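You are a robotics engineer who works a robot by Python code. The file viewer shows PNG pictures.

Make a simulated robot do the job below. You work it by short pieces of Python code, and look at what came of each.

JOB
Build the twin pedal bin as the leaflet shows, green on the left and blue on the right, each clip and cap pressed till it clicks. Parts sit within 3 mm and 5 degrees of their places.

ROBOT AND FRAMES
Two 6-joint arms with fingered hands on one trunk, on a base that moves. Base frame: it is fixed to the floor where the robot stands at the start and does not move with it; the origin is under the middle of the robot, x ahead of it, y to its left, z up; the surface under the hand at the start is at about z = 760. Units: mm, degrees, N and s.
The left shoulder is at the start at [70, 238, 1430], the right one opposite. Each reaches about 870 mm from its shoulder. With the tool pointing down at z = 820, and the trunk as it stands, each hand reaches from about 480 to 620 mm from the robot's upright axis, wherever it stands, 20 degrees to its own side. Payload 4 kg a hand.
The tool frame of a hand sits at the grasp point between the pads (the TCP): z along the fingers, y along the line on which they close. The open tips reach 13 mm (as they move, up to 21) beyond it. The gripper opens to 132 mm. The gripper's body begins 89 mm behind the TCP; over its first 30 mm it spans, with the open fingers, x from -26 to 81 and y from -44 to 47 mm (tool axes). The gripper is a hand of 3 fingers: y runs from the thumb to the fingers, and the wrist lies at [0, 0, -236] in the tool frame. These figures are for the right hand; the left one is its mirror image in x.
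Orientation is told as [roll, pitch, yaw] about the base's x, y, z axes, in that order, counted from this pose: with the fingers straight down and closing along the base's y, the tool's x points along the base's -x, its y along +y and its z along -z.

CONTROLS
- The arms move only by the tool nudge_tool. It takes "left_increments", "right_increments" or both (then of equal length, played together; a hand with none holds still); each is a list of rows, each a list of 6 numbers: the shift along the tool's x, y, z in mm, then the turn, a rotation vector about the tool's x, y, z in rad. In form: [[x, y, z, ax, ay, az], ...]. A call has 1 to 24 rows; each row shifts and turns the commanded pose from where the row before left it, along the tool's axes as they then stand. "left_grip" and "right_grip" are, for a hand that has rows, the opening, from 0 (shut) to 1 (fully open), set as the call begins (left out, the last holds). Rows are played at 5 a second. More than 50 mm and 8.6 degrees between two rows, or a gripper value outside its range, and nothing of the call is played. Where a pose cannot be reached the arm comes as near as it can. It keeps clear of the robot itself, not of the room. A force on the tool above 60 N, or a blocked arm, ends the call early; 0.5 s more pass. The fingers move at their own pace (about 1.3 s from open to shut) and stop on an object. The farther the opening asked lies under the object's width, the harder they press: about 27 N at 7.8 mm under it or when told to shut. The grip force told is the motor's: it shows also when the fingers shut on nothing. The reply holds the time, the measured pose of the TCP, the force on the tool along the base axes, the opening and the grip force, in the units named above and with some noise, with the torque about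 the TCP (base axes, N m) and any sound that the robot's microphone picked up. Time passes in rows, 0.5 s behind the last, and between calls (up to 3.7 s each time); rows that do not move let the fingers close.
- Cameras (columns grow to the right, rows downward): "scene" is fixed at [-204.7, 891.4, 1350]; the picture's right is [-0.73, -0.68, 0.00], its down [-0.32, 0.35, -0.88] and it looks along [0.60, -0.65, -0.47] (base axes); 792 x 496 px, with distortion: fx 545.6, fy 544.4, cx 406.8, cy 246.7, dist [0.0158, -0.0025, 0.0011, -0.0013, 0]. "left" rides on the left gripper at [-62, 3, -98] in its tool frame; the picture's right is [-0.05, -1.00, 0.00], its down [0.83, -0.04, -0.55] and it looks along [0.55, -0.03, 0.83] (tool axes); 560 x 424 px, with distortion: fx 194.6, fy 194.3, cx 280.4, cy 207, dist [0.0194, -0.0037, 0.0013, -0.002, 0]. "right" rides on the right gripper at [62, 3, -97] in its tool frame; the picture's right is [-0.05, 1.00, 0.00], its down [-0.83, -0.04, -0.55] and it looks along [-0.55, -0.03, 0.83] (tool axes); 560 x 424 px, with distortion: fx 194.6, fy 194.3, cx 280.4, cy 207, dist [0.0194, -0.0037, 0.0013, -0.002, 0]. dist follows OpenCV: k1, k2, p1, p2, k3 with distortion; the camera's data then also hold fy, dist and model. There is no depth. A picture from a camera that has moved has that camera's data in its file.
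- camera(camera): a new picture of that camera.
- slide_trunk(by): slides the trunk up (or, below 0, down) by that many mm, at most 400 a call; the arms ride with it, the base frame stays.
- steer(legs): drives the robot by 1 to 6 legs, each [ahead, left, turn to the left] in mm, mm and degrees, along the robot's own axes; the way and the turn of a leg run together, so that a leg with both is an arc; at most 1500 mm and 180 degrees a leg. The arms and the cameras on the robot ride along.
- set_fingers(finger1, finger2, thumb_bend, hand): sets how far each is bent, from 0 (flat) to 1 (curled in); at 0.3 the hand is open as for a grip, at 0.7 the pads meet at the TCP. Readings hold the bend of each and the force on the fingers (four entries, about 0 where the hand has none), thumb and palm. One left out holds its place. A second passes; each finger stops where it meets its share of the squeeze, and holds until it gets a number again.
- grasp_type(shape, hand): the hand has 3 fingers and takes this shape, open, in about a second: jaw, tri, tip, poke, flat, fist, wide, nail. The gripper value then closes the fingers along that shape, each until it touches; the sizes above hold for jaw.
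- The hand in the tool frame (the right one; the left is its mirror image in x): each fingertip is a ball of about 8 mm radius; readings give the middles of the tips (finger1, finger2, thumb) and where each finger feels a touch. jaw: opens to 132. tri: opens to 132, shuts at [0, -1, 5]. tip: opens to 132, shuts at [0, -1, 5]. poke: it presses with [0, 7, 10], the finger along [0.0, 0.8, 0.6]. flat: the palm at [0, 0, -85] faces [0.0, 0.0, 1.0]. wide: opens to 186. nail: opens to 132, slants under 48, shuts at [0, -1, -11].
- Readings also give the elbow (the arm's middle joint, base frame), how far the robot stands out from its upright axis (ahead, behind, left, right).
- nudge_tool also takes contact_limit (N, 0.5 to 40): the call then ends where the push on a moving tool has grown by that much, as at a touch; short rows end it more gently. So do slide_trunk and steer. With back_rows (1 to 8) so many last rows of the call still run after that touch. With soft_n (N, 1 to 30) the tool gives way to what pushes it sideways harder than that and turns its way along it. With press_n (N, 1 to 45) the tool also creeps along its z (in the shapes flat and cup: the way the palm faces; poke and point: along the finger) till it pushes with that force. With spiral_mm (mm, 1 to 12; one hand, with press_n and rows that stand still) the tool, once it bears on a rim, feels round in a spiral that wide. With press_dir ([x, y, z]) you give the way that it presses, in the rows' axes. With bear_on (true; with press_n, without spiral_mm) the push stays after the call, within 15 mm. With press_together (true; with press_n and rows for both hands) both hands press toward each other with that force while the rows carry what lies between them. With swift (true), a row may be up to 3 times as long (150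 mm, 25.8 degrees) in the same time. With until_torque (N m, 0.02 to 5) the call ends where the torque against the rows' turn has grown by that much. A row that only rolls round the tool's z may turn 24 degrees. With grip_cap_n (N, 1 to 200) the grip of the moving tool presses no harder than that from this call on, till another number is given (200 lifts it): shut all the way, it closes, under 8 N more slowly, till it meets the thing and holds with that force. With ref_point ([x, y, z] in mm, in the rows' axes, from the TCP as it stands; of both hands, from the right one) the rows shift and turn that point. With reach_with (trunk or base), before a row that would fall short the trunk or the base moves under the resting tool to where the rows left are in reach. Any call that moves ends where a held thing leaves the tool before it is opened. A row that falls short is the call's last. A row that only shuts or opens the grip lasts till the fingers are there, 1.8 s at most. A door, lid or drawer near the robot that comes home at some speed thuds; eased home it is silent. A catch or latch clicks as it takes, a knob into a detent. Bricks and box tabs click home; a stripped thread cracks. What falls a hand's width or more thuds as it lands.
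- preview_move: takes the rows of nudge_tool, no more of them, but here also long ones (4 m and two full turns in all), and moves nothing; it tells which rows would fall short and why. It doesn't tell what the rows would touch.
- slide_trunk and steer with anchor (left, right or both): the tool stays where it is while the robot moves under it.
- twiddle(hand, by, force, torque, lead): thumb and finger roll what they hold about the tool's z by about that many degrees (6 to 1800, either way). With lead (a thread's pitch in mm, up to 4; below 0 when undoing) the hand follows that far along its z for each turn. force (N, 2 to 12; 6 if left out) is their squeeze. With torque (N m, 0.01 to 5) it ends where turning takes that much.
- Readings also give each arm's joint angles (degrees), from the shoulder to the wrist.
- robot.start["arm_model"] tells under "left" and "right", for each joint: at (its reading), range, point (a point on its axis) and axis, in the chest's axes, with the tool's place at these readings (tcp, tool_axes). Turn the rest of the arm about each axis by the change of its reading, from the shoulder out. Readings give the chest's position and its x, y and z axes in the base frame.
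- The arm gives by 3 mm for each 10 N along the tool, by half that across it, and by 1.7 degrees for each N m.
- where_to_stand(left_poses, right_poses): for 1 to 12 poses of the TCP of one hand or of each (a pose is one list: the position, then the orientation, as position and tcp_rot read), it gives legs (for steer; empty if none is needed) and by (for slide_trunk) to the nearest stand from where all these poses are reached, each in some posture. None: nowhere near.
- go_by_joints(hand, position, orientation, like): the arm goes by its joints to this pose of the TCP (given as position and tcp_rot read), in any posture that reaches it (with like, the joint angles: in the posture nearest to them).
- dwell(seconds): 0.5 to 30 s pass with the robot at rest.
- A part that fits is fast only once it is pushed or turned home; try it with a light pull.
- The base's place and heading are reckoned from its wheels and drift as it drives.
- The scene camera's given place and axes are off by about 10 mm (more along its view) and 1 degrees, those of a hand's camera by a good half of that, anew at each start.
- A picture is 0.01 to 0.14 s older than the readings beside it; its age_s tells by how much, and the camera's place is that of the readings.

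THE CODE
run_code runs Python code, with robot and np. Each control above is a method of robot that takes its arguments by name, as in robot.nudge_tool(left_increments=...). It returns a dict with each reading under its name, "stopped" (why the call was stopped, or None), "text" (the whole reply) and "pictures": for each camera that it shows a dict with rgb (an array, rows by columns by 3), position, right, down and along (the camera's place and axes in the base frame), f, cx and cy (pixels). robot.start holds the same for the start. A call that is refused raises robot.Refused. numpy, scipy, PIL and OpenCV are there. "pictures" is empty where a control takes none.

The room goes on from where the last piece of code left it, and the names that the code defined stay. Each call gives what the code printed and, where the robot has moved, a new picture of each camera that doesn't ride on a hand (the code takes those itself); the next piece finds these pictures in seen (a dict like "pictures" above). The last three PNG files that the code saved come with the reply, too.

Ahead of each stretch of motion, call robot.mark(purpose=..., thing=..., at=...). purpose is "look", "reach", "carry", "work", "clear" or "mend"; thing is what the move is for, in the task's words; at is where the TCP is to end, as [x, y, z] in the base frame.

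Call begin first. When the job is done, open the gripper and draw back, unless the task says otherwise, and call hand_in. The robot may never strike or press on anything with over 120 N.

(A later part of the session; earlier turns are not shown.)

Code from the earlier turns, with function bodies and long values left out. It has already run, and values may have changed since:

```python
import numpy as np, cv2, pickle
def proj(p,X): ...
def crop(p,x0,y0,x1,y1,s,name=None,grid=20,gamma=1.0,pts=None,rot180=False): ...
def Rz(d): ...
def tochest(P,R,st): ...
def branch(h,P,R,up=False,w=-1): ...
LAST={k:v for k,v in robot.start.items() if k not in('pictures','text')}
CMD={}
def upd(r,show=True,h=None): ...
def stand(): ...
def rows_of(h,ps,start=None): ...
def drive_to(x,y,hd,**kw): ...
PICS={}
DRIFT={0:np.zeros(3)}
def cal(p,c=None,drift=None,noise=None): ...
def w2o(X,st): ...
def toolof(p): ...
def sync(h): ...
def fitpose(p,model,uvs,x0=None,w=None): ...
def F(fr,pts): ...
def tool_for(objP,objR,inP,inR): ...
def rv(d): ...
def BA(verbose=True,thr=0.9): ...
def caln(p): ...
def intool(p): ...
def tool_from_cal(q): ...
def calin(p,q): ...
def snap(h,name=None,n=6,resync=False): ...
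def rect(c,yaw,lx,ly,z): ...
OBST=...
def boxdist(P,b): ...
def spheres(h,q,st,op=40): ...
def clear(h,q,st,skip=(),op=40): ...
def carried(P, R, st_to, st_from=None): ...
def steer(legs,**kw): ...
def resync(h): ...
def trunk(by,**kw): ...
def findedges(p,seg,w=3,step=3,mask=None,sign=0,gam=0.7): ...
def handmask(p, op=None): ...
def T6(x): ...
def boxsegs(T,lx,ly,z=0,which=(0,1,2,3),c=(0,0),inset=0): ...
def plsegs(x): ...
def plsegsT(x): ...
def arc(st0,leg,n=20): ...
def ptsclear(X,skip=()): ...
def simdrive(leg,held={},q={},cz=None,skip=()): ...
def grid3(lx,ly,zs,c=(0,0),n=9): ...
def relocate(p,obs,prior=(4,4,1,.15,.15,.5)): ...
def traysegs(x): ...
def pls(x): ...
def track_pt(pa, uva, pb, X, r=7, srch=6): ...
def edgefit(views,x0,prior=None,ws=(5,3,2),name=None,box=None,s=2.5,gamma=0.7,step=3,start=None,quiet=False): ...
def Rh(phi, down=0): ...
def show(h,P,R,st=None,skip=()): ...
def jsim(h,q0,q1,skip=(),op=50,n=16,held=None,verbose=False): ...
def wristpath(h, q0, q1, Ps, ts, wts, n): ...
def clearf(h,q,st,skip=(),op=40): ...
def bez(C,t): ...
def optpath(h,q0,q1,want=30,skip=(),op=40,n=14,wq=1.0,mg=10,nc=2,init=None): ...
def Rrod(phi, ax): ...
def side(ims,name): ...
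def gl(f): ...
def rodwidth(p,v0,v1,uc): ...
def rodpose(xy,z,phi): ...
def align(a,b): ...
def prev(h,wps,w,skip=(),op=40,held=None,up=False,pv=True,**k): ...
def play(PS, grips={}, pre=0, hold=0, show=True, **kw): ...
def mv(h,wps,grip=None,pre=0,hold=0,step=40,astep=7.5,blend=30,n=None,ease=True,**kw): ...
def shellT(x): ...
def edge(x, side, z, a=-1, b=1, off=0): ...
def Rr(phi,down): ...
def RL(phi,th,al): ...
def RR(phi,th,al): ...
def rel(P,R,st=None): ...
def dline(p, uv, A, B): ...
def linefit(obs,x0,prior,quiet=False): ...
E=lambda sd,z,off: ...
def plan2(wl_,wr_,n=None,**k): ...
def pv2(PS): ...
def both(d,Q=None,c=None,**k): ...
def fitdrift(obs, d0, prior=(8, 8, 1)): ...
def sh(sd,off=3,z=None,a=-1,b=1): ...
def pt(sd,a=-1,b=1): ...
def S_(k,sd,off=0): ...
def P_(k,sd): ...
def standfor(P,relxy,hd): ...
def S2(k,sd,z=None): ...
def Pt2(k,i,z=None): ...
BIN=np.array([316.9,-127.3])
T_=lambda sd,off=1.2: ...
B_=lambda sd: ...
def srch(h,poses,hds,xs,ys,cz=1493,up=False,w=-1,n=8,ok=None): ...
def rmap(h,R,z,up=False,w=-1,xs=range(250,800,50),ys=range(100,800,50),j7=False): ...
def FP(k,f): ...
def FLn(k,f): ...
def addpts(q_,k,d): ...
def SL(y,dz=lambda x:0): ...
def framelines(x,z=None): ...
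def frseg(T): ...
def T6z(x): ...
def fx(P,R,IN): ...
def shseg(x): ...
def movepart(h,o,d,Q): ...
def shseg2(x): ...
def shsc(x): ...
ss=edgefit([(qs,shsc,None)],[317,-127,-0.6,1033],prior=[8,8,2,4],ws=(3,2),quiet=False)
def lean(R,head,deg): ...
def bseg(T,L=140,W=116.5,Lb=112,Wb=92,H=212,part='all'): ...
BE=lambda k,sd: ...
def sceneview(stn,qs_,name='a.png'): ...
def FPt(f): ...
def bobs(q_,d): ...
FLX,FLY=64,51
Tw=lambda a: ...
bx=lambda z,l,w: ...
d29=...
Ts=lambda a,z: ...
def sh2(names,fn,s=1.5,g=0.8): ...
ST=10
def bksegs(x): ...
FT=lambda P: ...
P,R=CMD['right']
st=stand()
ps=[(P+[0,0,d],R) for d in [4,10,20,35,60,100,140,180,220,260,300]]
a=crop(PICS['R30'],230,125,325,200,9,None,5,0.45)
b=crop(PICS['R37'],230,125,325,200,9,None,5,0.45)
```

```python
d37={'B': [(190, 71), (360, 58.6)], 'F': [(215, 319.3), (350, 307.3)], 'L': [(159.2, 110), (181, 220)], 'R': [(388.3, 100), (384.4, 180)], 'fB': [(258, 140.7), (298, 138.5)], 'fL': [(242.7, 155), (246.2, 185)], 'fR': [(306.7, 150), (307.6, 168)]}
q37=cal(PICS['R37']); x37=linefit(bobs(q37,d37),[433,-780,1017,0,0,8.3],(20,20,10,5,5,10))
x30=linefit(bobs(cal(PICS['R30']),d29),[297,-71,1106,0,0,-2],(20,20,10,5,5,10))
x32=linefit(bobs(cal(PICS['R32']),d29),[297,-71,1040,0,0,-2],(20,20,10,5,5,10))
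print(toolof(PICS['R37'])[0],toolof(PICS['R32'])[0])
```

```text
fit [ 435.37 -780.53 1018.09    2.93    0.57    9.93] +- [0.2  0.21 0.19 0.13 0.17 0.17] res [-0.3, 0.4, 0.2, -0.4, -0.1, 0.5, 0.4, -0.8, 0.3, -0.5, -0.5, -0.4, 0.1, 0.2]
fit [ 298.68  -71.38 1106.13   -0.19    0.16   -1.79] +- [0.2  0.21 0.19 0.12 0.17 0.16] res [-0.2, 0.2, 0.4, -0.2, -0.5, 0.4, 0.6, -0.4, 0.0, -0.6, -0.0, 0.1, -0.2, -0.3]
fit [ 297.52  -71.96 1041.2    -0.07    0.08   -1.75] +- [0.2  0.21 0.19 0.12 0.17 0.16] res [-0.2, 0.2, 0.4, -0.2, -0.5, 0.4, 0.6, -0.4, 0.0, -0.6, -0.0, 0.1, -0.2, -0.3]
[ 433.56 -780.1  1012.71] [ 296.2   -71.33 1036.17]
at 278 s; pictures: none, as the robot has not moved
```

```python
OBST.pop('bbucket',None)
Tb_=T6z(x37); Pm,Rm=toolof(PICS['R37'])
BK=np.array([Tb_([sx*(71-5*k),sy*(59-6*k),-217*k]) for sx in (-1,0,1) for sy in (-1,0,1) for k in (0,0.5,0.8,0.9,1)]); HB=(BK-Pm)@Rm
Qlev=Rz(-2.2)@rv([-2.93+0.0,-0.5,0])
Pn,Rn=movepart('right',x37[:3],Rz(7.8)@[-15,0,0]+[0,0,1281-1018],Qlev)
prev('right',[(Pn,Rn)],-1,held=HB,op=10)
qn=branch('right',*tochest(Pn,Rn,stand()),False,-1)
opR=w2o(FT([-17,-68.3,0]),ST); print(opR)
st=stand(); relc=Rz(-st[2])@(x37[:3]+Rz(7.8)@[-15,0,0]-[st[0],st[1],0]); print(relc)
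s=standfor(opR+[-8,0,0],relc[:2],-2); leg=drive_to(*s); print(s,leg)
simdrive(leg,held={'right':HB},q={'right':qn},skip=('bin',))
simdrive(leg,held={'right':HB},q={'right':qn})
```

```text
[ 431. -780. 1031.] [ 46.  10.   0.  40.  10. -65.  81.] 18 (267, 'lids', 'dist') (57, 'table')
[ 429. -781. 1069.] [ 45.  10.   0.  50.   9. -73.  83.] 28 (300, 'lids', 'dist') (95, 'table')
[ 427. -781. 1107.] [ 45.  10.   0.  57.   9. -80.  84.] 33 (335, 'lids', 'dist') (130, 'lids')
[ 425. -781. 1144.] [ 46.  11.   0.  62.   8. -86.  85.] 29 (370, 'lids', 'dist') (161, 'lids')
[ 423. -781. 1182.] [ 47.  11.   0.  66.   8. -91.  86.] 24 (405, 'lids', 'dist') (194, 'lids')
[ 421. -782. 1219.] [ 50.  11.   0.  68.   7. -97.  86.] 18 (441, 'lids', 'dist') (228, 'lids')
[ 418. -782. 1257.] [  53.   11.    0.   70.    6. -101.   86.] 14 (477, 'lids', 'dist') (263, 'lids')
[ 417. -782. 1276.] [  54.   11.    0.   71.    6. -103.   86.] 12 (495, 'lids', 'dist') (281, 'lids')
8 every row is in reach
right fingertips at the last pose, as now bent (base frame): [[432.0, -790.0, 1276.0], [410.0, -794.0, 1267.0], [418.0, -772.0, 1272.0]]
[ 297.59 -207.58    0.  ]
[ 707.6  -337.92 1018.09]
(np.float64(-405.7832452668476), np.float64(154.83544255699414), -2) [-43.989164794256496, 702.6131282235164, -9.800000000000011]
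{'left': (104, 'posts', 'dist'), 'right': (208, 'posts', 'dist'), 'right_held': (33, 'posts')}
{'left': (104, 'posts', 'dist'), 'right': (208, 'posts', 'dist'), 'right_held': (19, 'bin')}
at 278 s; pictures: scene
```

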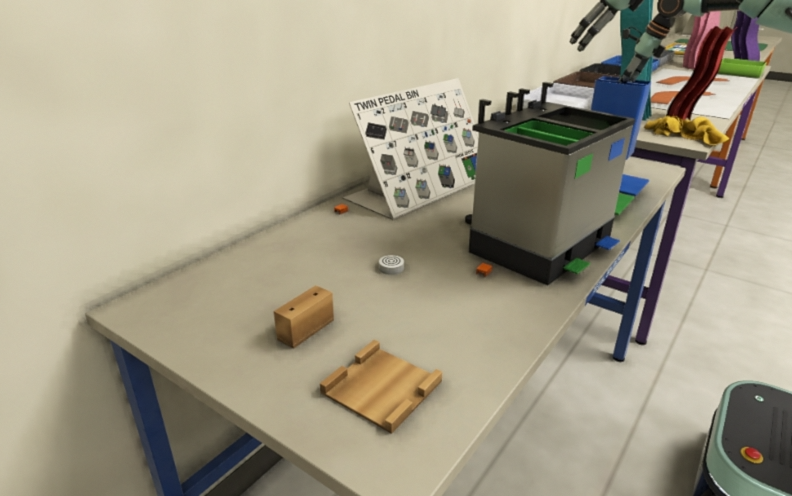

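```python
robot.mark(purpose='carry',thing='blue bucket',at=[297,-195,1276])
r=mv('right',[(Pn,Rn)],step=42)
assert not r['stopped'] and r['right_gripper_width']>3
s=standfor(opR+[-14,0,0],relc[:2],-2); leg=drive_to(*s)
r=steer([[float(v) for v in leg]]); ST=11; DRIFT[11]=DRIFT[10].copy()
r=upd(robot.dwell(seconds=0.8),False); print(stand())
p=snap('right','R38'); crop(p,0,0,560,424,2,'a.png',gamma=0.6); p=snap('left','L70'); crop(p,0,0,560,424,2,'b.png',gamma=0.7); p=snap('scene','S21')
```

```text
right t 280.2 pos [ 416.4 -782.  1275.9] err [-1.    0.28  0.26] [-0.1 -0.1  0.1] F [0.2, 0.5, -1.4] M [0.01, 0.02, -0.03] w 7.1 ff [12.6, 12.4, 0.0, 0.0, 24.9, 0.0] q [53.5, 11.3, 0.0, 73.4, 6.5, -104.7, 86.2] [[10.6, 3.6, 5.0], [-11.9, 5.2, 4.8], [-0.5, -6.0, 3.3]]
time: 284.6 | left_position: [310.4, 247.7, 1185.8] | left_tcp_rot: [-8.7, -35.1, -1.5] | left_force: [0.8, 0.2, 0.4] | left_moment: [-0.04, 0.01, -0.03] | left_gripper_width: 44.9 | left_grasp_force: 0.1 | left_finger forces: [0.0, 0.1, 0.0, 0.0, 0.0, 0.0] | left_fingertips: [[-12.2, 29.7, 5.1], [12.4, 29.7, 5.3], [0.0, -31.8, 3.6]] | left_joint angles: [36.4, -9.4, 0.0, 81.9, -1.6, -82.7, 91.6] | right_position: [274.6, -228.0, 1274.9] | right_tcp_rot: [3.2, 22.0, 176.4] | right_force: [-0.5, -0.4, -2.3] | right_moment: [-0.01, 0.03, 0.0] | right_gripper_width: 7.1 | right_grasp_force: 27.5 | right_finger forces: [12.5, 12.5, 0.1, 0.0, 24.9, 0.0] | right_fingertips: [[11.6, 8.7, 5.1], [-12.0, 10.1, 5.1], [0.2, -10.3, 3.2]] | right_touch: [[10.5, 4.3, 5.0], [-12.1, 5.5, 4.8], [0.0, -6.4, 3.1]] | right_joint angles: [53.6, 11.2, 0.0, 73.2, 6.4, -104.6, 86.2] | robot x, y, heading: [-413.4, 147.2, -3.0] | chest position: [-404.3, 147.3, 1493.0]
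   left meas-cmd [ 1.19  2.36 -2.13] [ 0.07 -0.01  0.09]
   right meas-cmd [ 2.06 -1.57 -0.74] [ 0.01  0.04 -0.1 ]
(-413.4, 147.3, -3.0, 1493.4)
R38 tool [ 273.8  -228.41 1274.45] [  3.14  21.89 176.41] minus cmd [ 1.26 -1.97 -1.19]
L70 tool [ 310.79  247.15 1185.54] [ -8.7  -35.1   -1.63] minus cmd [ 1.59  1.81 -2.39]
at 285 s; pictures: scene, a.png, b.png
```

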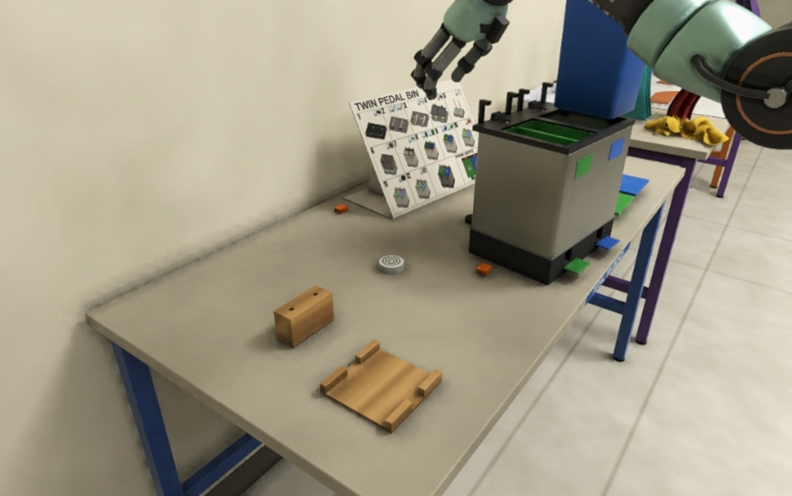

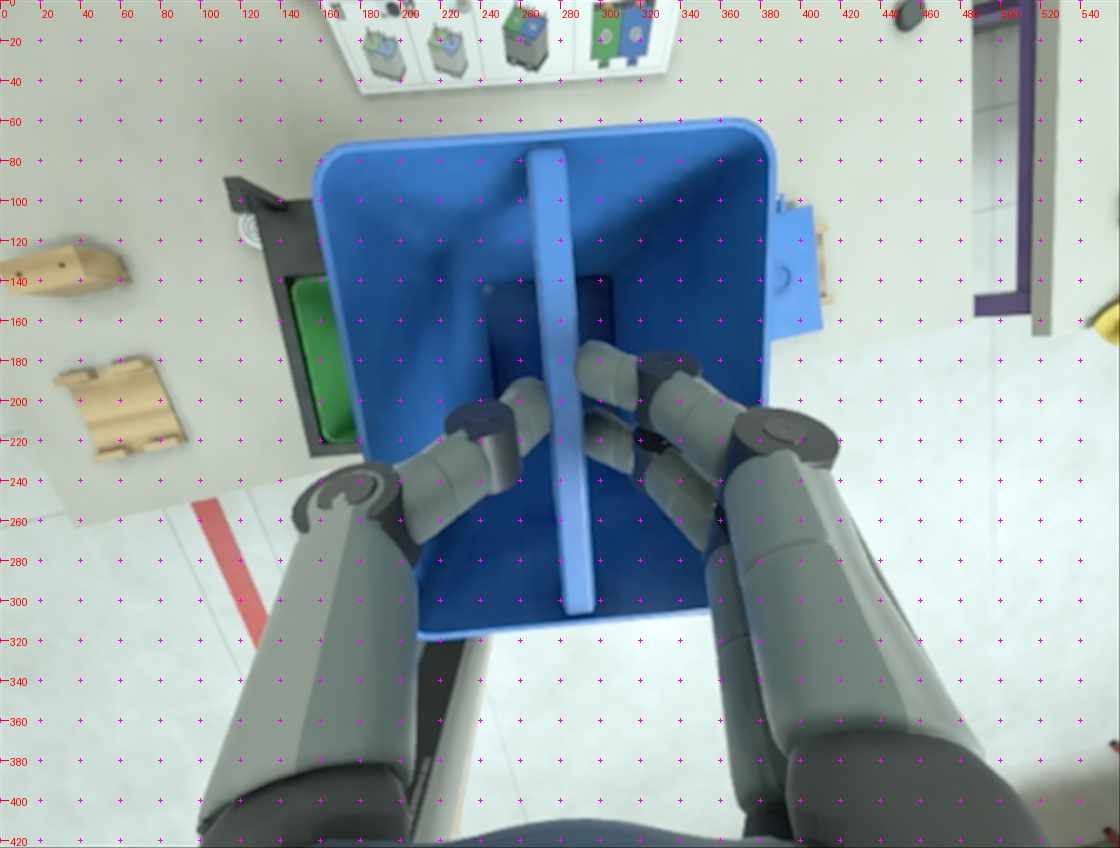

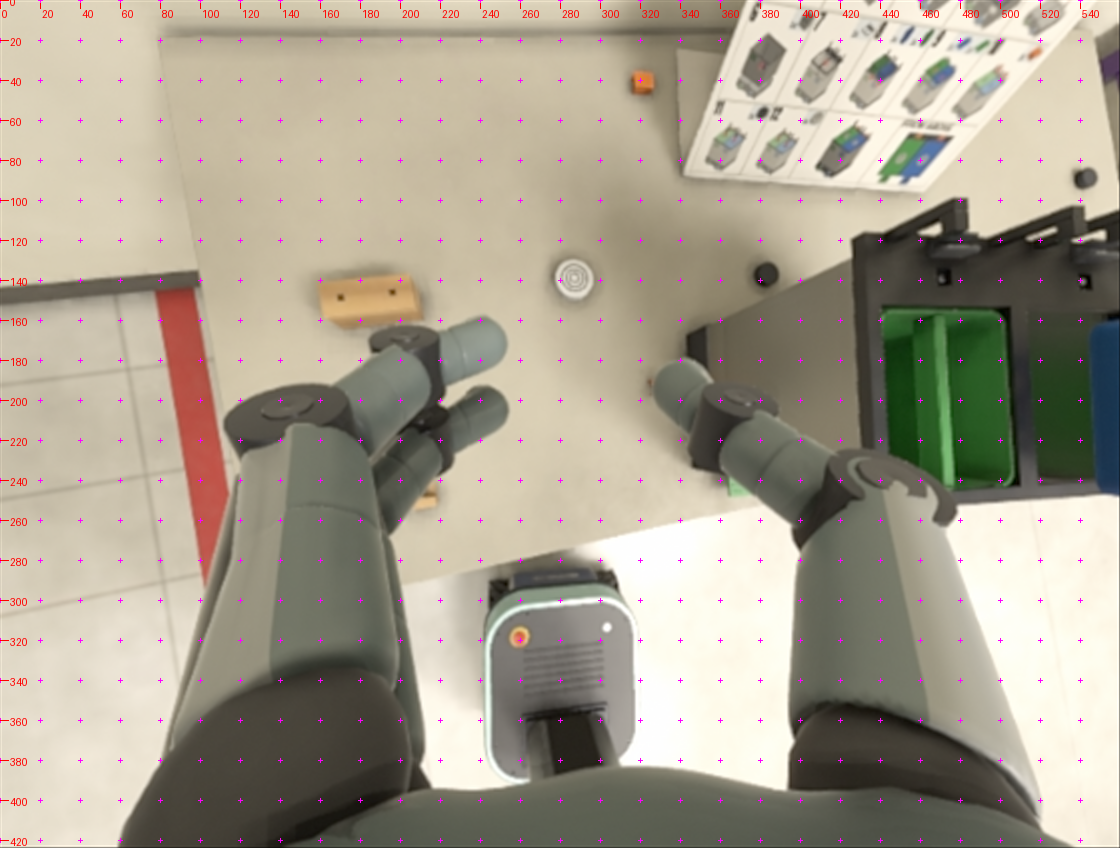

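```python
side([crop(PICS['R38'],100,80,200,240,6,None,10,0.5),crop(PICS['L70'],415,90,560,260,5.6,None,10,0.5)],'a.png')
side([crop(PICS[n],540,70,650,150,8,None,10,0.5) for n in ('S21','S19')],'b.png')
```

```text
at 285 s; pictures: a.png, b.png
```

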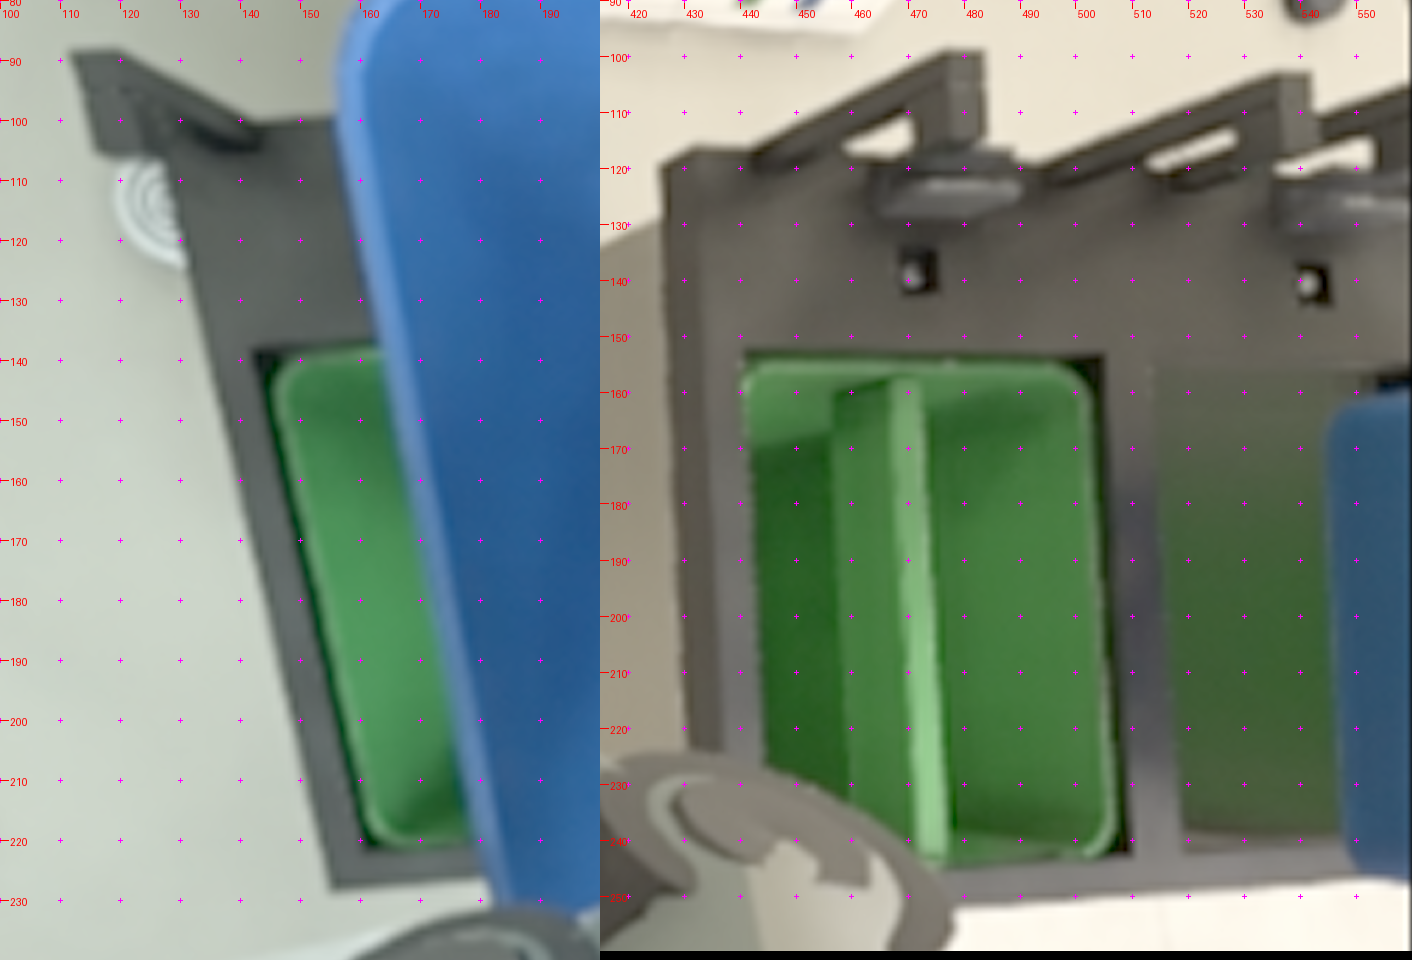

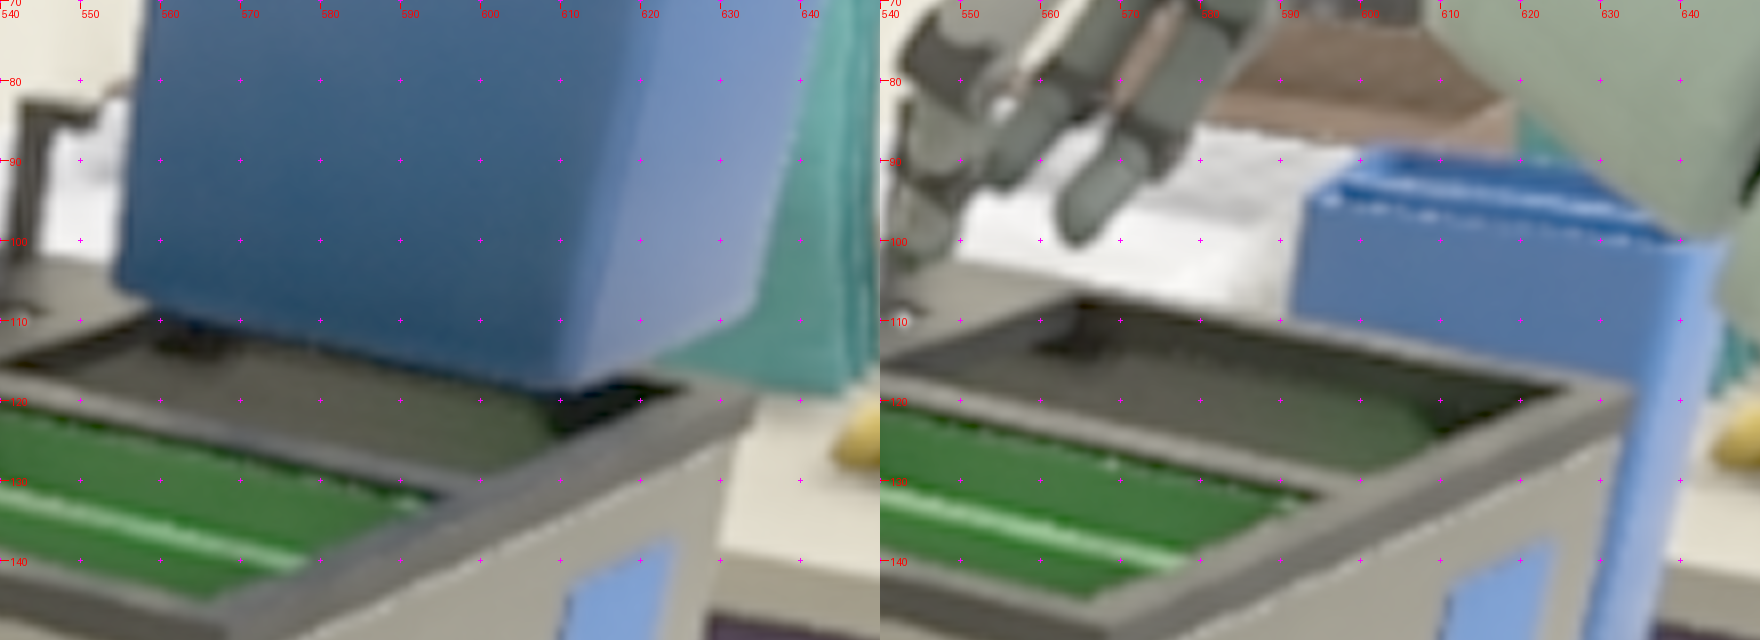

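```python
def FPn(P): return lambda x:Rz(x[2])@np.array(P,float)+[x[0],x[1],x[3]]
def FLs(A,B): return lambda x:(FPn(A)(x),FPn(B)(x))
q38=cal(PICS['R38']); l70=cal(PICS['L70'])
oR=[(q38,FPn([55,128.6,0]),[(142,138.3)]),(q38,FPn([-100,140,0]),[(154.8,228.3)]),(q38,FPn([-89,128.6,0]),[(160.3,222)]),(q38,FLs([-100,140,0],[100,140,0]),[(131.5,125),(140,164)]),(q38,FLs([109.8,50,0],[109.8,110,0]),[(150,100)])]
oL=[(l70,FPn([55,128.6,0]),[(440.5,152.5)]),(l70,FPn([55,8,0]),[(505,153.5)]),(l70,FPn([-89,8,0]),[(510,242.5)]),(l70,FPn([-89,-8,0]),[(519,242.3)]),(l70,FPn([77.5,70,0]),[(472,138)]),(l70,FPn([77.5,-70,0]),[(542.3,140.7)]),(l70,FLs([-100,0,0],[-100,50,0]),[(485,251.5),(545,247.3)])]
x0=[314,-140,-2,1043.5]
xr=linefit(oR,x0,(20,20,1,1)); xl=linefit(oL,x0,(20,20,1,1)); xa=linefit(oR+oL,x0,(20,20,1,1))
d38=dict(d37); x38=linefit(bobs(q38,d37),[275,-228,1280,0,0,-2],(20,20,10,5,5,10))
print('bottom',T6z(x38)([0,0,-217]))
for x in (xr,xl,xa): print(FPn([-17,-68.3,0])(x))
S=cal(PICS['S21']); Fs=lambda P:Rz(ss[2])@np.array(P,float)+[ss[0],ss[1],ss[3]+11]
print(ss, proj(S,[Fs([55,-8,0]),Fs([-89,-8,0]),Fs([-89,-128.6,0]),Fs([55,-128.6,0])]))
def Bs(P): return lambda x:Fs(Rz(x[3])@np.array(P,float)+x[:3])
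def Bl(A,B): return lambda x:(Bs(A)(x),Bs(B)(x))
xs=linefit([(S,Bl([-60,52.5,0],[60,52.5,0]),[(562,108.3),(605,117.8)]),(S,Bl([-65.5,-45,0],[-65.5,45,0],),[(616,117),(631,110.7)])],[-40,-85,T6z(x38)([0,0,-217])[2]-1043.5,0],(30,30,1.5,0.5))
```

```text
fit [ 310.7  -144.28   -2.81 1043.5 ] +- [0.78 0.66 0.29 0.86] res [-0.3, -0.4, 0.2, 0.1, -0.1, 0.0, 0.1, -0.4, 0.3]
fit [ 310.55 -148.11   -2.61 1042.01] +- [0.3  1.16 0.21 0.72] res [-0.5, -0.3, 0.2, -0.3, 0.5, 0.3, -0.3, -0.0, -0.1, 0.5, 0.4, -0.2, 0.0, 0.1]
fit [ 310.67 -144.82   -2.74 1043.89] +- [0.3  0.31 0.16 0.26] res [-0.2, -0.4, 0.4, 0.3, 0.1, 0.1, -0.0, -0.6, 0.3, -1.1, -0.9, 0.1, -0.7, 0.3, 0.6, -0.5, 0.3, -0.5, -0.1, 0.6, -0.6, 0.3, 0.5]
fit [ 275.48 -228.95 1279.87    0.01    0.01   -3.11] +- [0.2  0.22 0.19 0.13 0.17 0.17] res [-0.3, 0.4, 0.2, -0.4, -0.1, 0.5, 0.4, -0.8, 0.3, -0.5, -0.5, -0.4, 0.1, 0.2]
bottom [ 275.43 -228.94 1062.87]
[ 290.37 -211.66 1043.5 ]
[ 290.45 -215.57 1042.01]
[ 290.42 -212.22 1043.89]
[ 319.49 -125.     -0.43 1032.43] [[536.49 116.66]
 [601.49 130.37]
 [627.67 118.89]
 [564.93 106.88]]
fit [-29.62 -85.6   19.41  -0.1 ] +- [2.62 6.42 1.47 0.49] res [0.6, -0.5, -0.0, 0.0]
at 285 s; pictures: none, as the robot has not moved
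```

```python
P1,R1=movepart('right',x38[:3],[14.5,17,-6],Rz(0.35))
robot.mark(purpose='carry',thing='blue bucket',at=list(map(float,P1+[0,0,-232])))
r=play({'right':[((CMD['right'][0]+P1)/2+[0,0,2],R1),(P1,R1)]},hold=1)
p=snap('right','R39'); p=snap('scene','S22')
q39=cal(PICS['R39']); x39=linefit(bobs(q39,d37),x38,(20,20,10,5,5,10),quiet=True); print(x39,T6z(x39)([0,0,-217]))
assert np.linalg.norm(x39[:2]-[290.4,-212])<3.5
r=play({'right':[(P1+[0,0,-d],R1) for d in [8,18,30,45,65]]},contact_limit=6)
assert not r['stopped']
r=mv('right',[(P1+[0,0,-165],R1)],step=25,hold=2,ease=False,contact_limit=6)
p=snap('right','R40'); crop(p,0,0,560,424,2,'a.png',gamma=0.6)
```

```text
right t 286.3 pos [ 288.7 -209.9 1268.6] err [ 1.67 -0.46 -1.04] [0. 0. 0.] F [-0.7, 0.1, -2.2] M [-0.01, -0.06, -0.03] w 7.1 ff [12.5, 12.2, 0.0, 0.0, 24.9, 0.1] q [55.1, 8.5, 0.0, 69.3, 4.1, -102.2, 86.2] [[10.9, 4.1, 5.6], [-12.3, 4.7, 5.3], [0.2, -5.8, 3.1]]
R39 tool [ 288.18 -209.91 1268.93] [  2.99  21.92 176.84] minus cmd [ 1.15 -0.47 -0.71]
[ 289.86 -210.46 1274.35    0.14   -0.02   -2.62] [ 289.94 -209.92 1057.35]
right t 289.2 pos [ 286.9 -211.8 1203.6] err [-0.13 -2.36 -1.04] [0.1 0.  0.2] F [0.0, 0.1, -2.0] M [0.03, 0.0, 0.03] w 7.3 ff [12.4, 12.7, 0.0, 0.0, 25.1, 0.1] q [49.0, 8.5, 0.0, 68.0, 4.5, -94.9, 86.5] [[10.9, 5.0, 5.0], [-12.3, 3.5, 5.4], [0.8, -6.2, 3.1]]
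right t 293.8 pos [ 287.8 -212.9 1101.9] err [ 0.77 -3.46 -2.74] [0.2 0.1 0.2] F [-0.41, -0.09, -2.11] M [0.0, 0.01, 0.01] w 7.3 ff [12.4, 12.8, 0.0, 0.0, 25.2, 0.0] q [43.3, 7.9, 0.0, 59.4, 4.3, -80.7, 86.4] [[10.4, 4.2, 4.5], [-12.2, 3.6, 4.8], [0.4, -6.1, 3.6]]
R40 tool [ 286.93 -212.41 1102.86] [  3.19  21.85 177.01] minus cmd [-0.1  -2.97 -1.78]
at 294 s; pictures: scene, a.png
```

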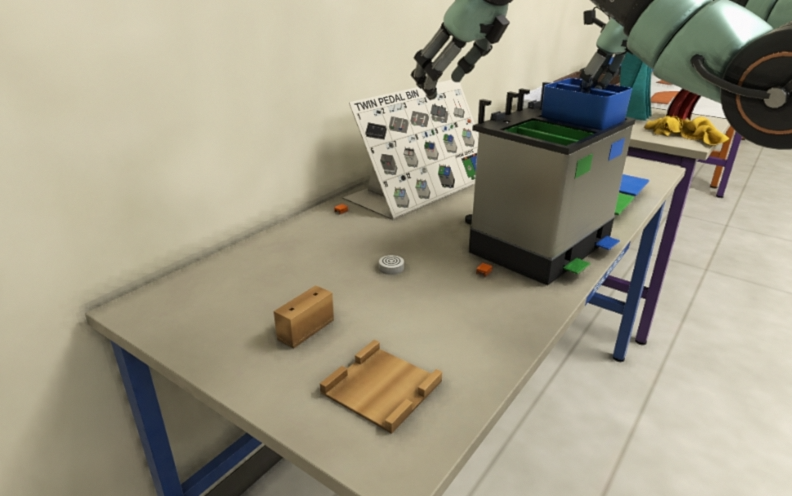

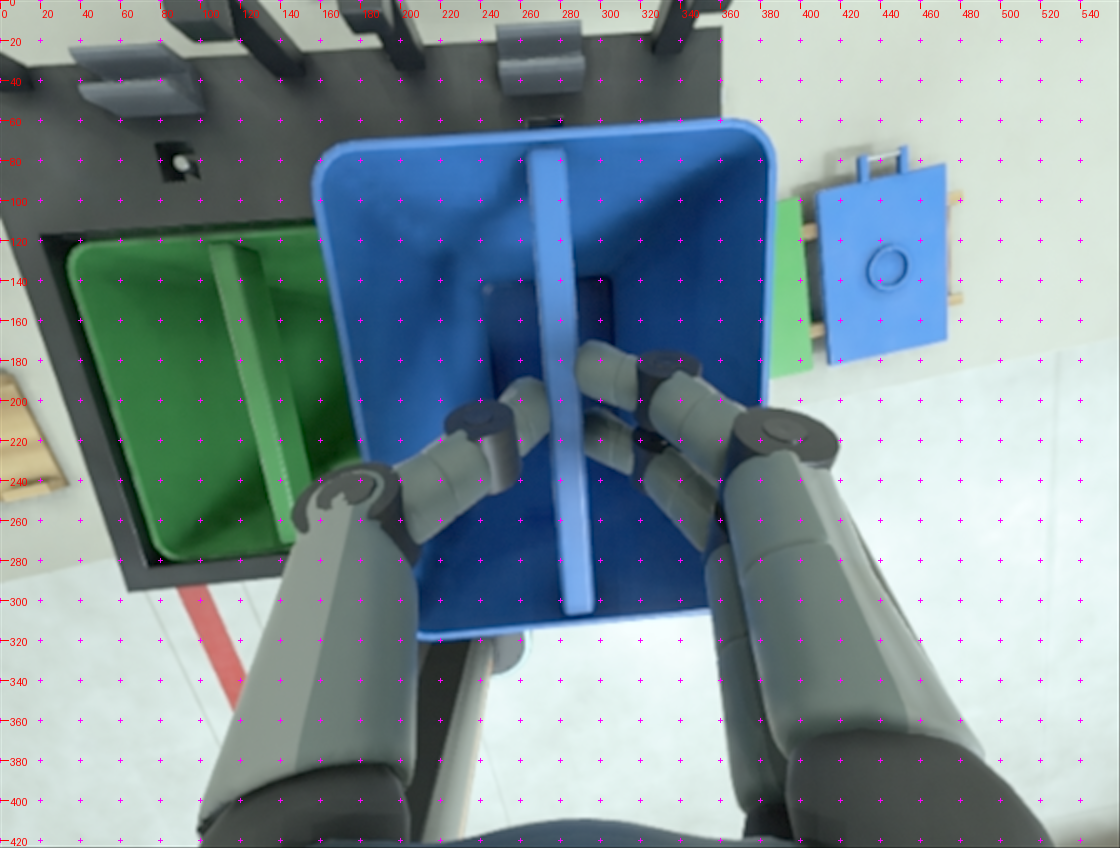

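```python
q40=cal(PICS['R40'])
o40=[(q40,FPn([55,128.6,0]),[(20.5,117.5)]),(q40,FPn([-100,140,0]),[(64,295.5)]),(q40,FPn([-89,128.6,0]),[(73.5,284)]),(q40,FPn([77.5,70,0]),[(89,80.5)]),(q40,FPn([109.8,-140,0]),[(360.5,13.5)]),(q40,FLs([109.8,-140,0],[0,-140,0]),[(361,55)]),(q40,FPn([83.5,-70,0]),[(272.5,58.2)])]
xf=linefit(o40,xa,(20,20,1,2)); x40=linefit(bobs(q40,d37),x39-[0,0,165,0,0,0],(20,20,10,5,5,10),quiet=True); print(x40,FPn([-17,-68.3,0])(xf))
q32=cal(PICS['R30']); xg=linefit([(q32,FPn([55,-128.6,0]),[(512,88)]),(q32,FPn([-89,-128.6,0]),[(487.5,252.5)]),(q32,FPn([-100,-140,0]),[(498,262)]),(q32,FPn([77.5,-70,0]),[(444.5,62.5)]),(q32,FPn([109.8,140,0]),[(171,28.5)])],[314,-140,-2,1043.5],(20,20,1,2)); print(x30,FPn([-17,68.3,0])(xg))
```

```text
fit [ 310.79 -145.99   -2.4  1045.64] +- [0.2  0.2  0.07 0.23] res [-1.3, -0.0, 0.6, -0.2, 0.4, -0.5, 0.0, -0.1, 0.8, -0.2, -0.0, -0.7, 1.8]
[ 288.62 -212.93 1108.28   -0.04    0.06   -2.52] [ 290.94 -213.51 1045.64]
fit [ 313.86 -139.12   -2.08 1044.4 ] +- [0.21 0.24 0.07 0.24] res [0.5, 0.4, 0.0, -0.2, -0.4, 0.1, -0.1, -0.5, 0.0, 0.2]
[ 298.68  -71.38 1106.13   -0.19    0.16   -1.79] [ 299.35  -70.25 1044.4 ]
at 294 s; pictures: none, as the robot has not moved
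```

```python
P,R=CMD['right']
r=play({'right':[(P+[1.5*min(1,d/30),0,-d],R) for d in [8,18,28,38,48,56,62]]},contact_limit=6,hold=2)
p=snap('right','R41'); q=cal(p)
a=crop(q,130,35,230,235,4,None,10,0.6); b=crop(q,350,35,450,235,4,None,10,0.6); side([a,b],'a.png')
crop(q,200,280,380,360,5,'b.png',10,0.6)
```

```text
right t 297.3 pos [ 289.5 -212.3 1040.7] err [ 0.97 -2.86 -1.94] [0.2 0.1 0.2] F [0.16, -0.61, -1.58] M [0.0, 0.02, 0.04] w 7.0 ff [12.1, 13.4, 0.1, 0.1, 24.7, 0.0] q [43.4, 7.2, 0.0, 48.2, 3.8, -69.5, 86.0] [[11.0, 5.0, 4.5], [-12.0, 3.7, 4.4], [-0.7, -5.9, 3.0]]
R41 tool [ 289.69 -211.97 1040.73] [  3.12  21.93 176.95] minus cmd [ 1.15 -2.53 -1.91]
at 297 s; pictures: scene, a.png, b.png
```

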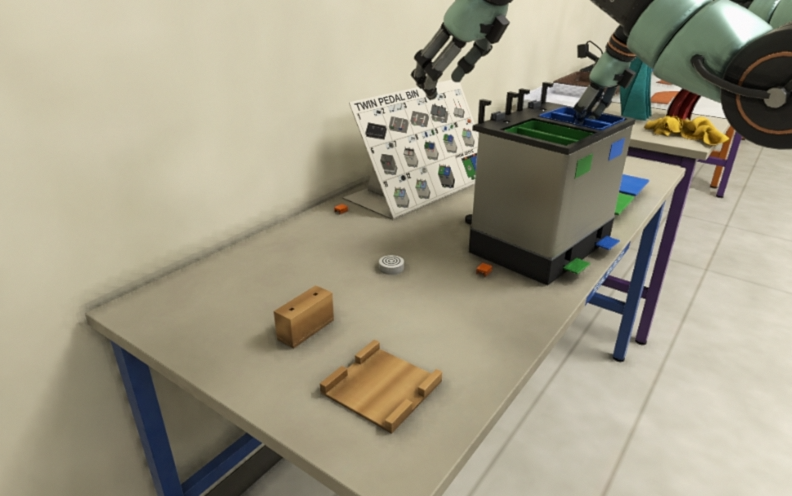

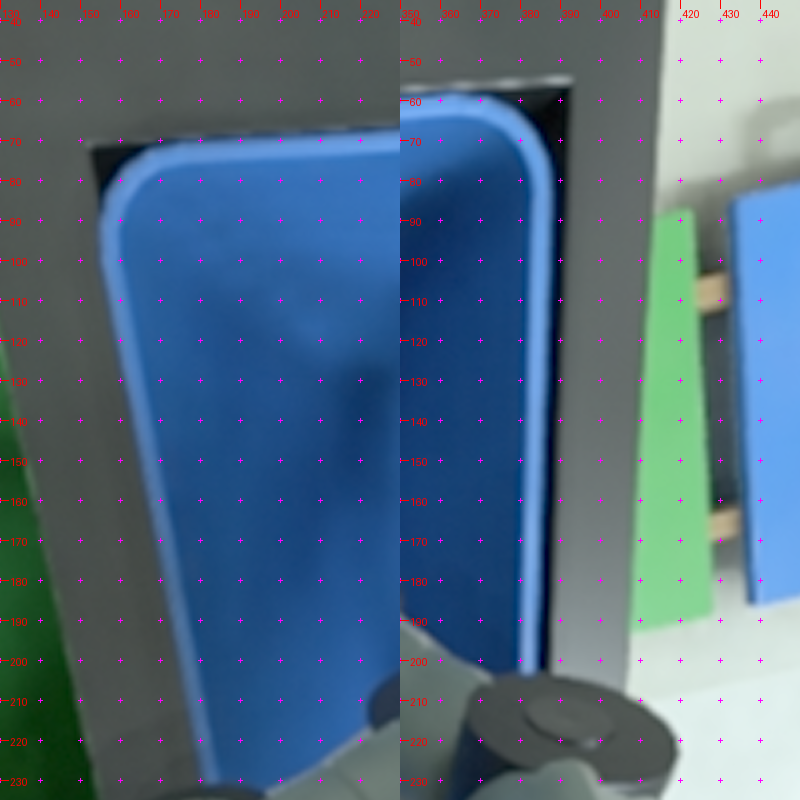

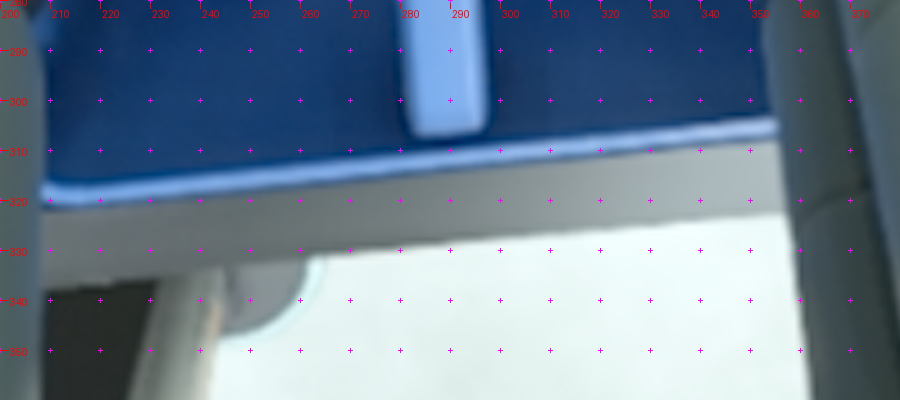

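```python
P,R=CMD['right']
r=play({'right':[(P+[0,-1.0,-d],R) for d in [2,4,5.5,7]]},contact_limit=4,hold=2)
p=snap('right','R42'); q=cal(p)
a=crop(q,130,35,230,235,4,None,10,0.6); b=crop(q,350,35,450,235,4,None,10,0.6); side([a,b],'a.png')
crop(q,200,280,380,360,5,'b.png',10,0.6)
```

```text
right t 298.7 pos [ 287.8 -212.  1035.3] err [-0.73 -1.56 -0.34] [0.1 0.  0.1] F [0.04, -1.61, -0.52] M [0.01, 0.0, 0.01] w 7.0 ff [12.4, 13.6, 0.0, 0.1, 24.5, 0.0] q [43.6, 7.1, 0.0, 46.9, 3.7, -68.4, 85.9] [[11.2, 4.0, 3.9], [-12.2, 3.4, 3.9], [0.5, -5.5, 3.8]]
R42 tool [ 290.44 -212.18 1035.96] [  3.24  21.86 176.99] minus cmd [ 1.91 -1.74  0.32]
at 299 s; pictures: scene, a.png, b.png
```

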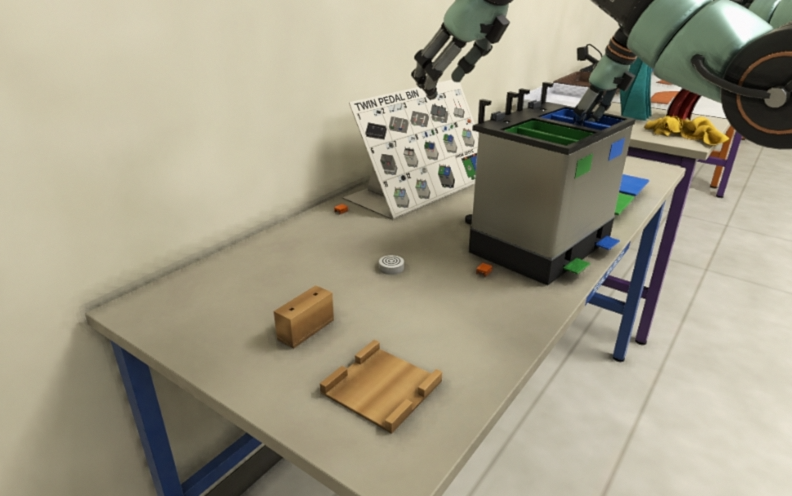

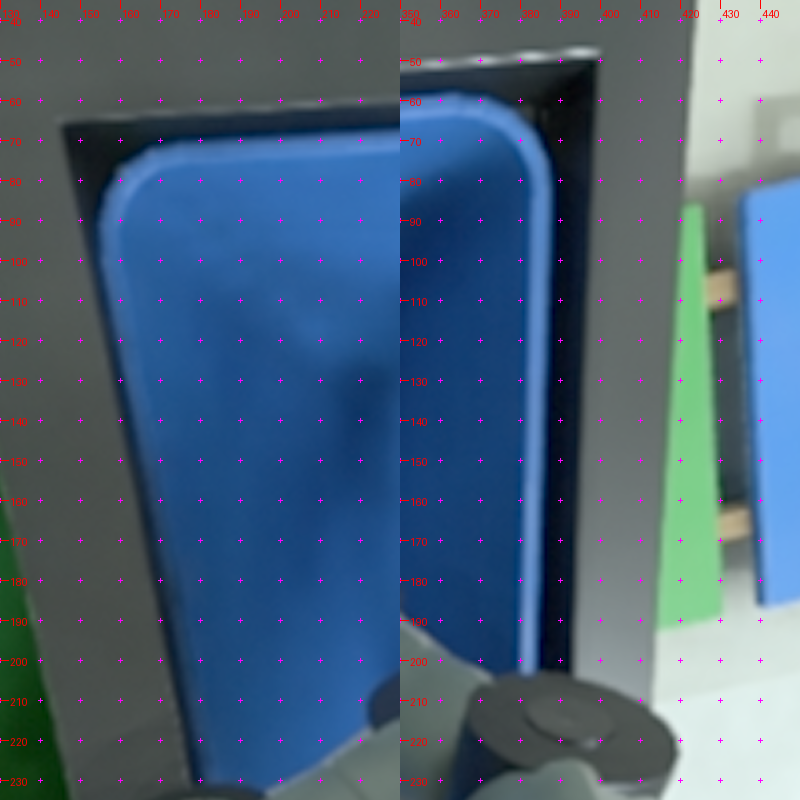

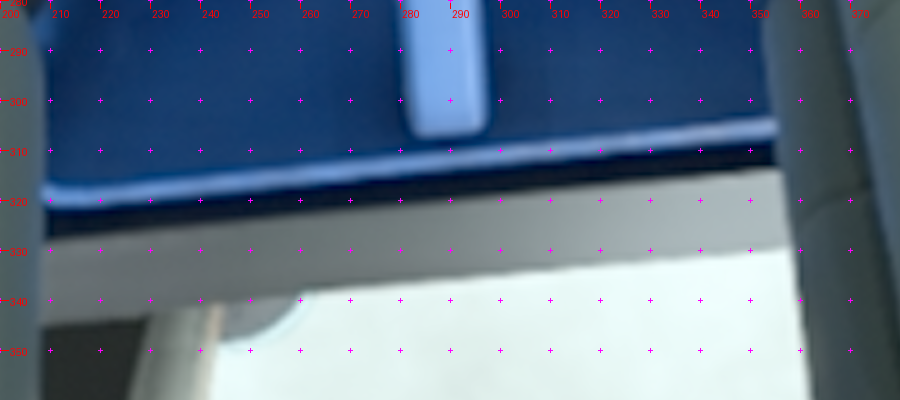

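```python
DRIFT[11]=np.array([0,0,0.]); 
th=-0.6-(-2.45); Q=Rz(th); C0=np.array([320,-125,0.]); d=np.array([BIN[0],BIN[1],0])-(Q@(np.array([310.7,-145.6,0])-C0)+C0); DRIFT[11]=np.array([d[0],d[1],th]); print(DRIFT[11])
crop(PICS['R35'],0,140,190,290,7,'a.png',10,0.8)
crop(PICS['R2'],0,0,180,150,7,'b.png',10,0.8)
crop(PICS['R14'],320,100,560,260,6,'c.png',10,0.8)
```

```text
[ 5.53 18.59  1.85]
at 299 s; pictures: a.png, b.png, c.png
```

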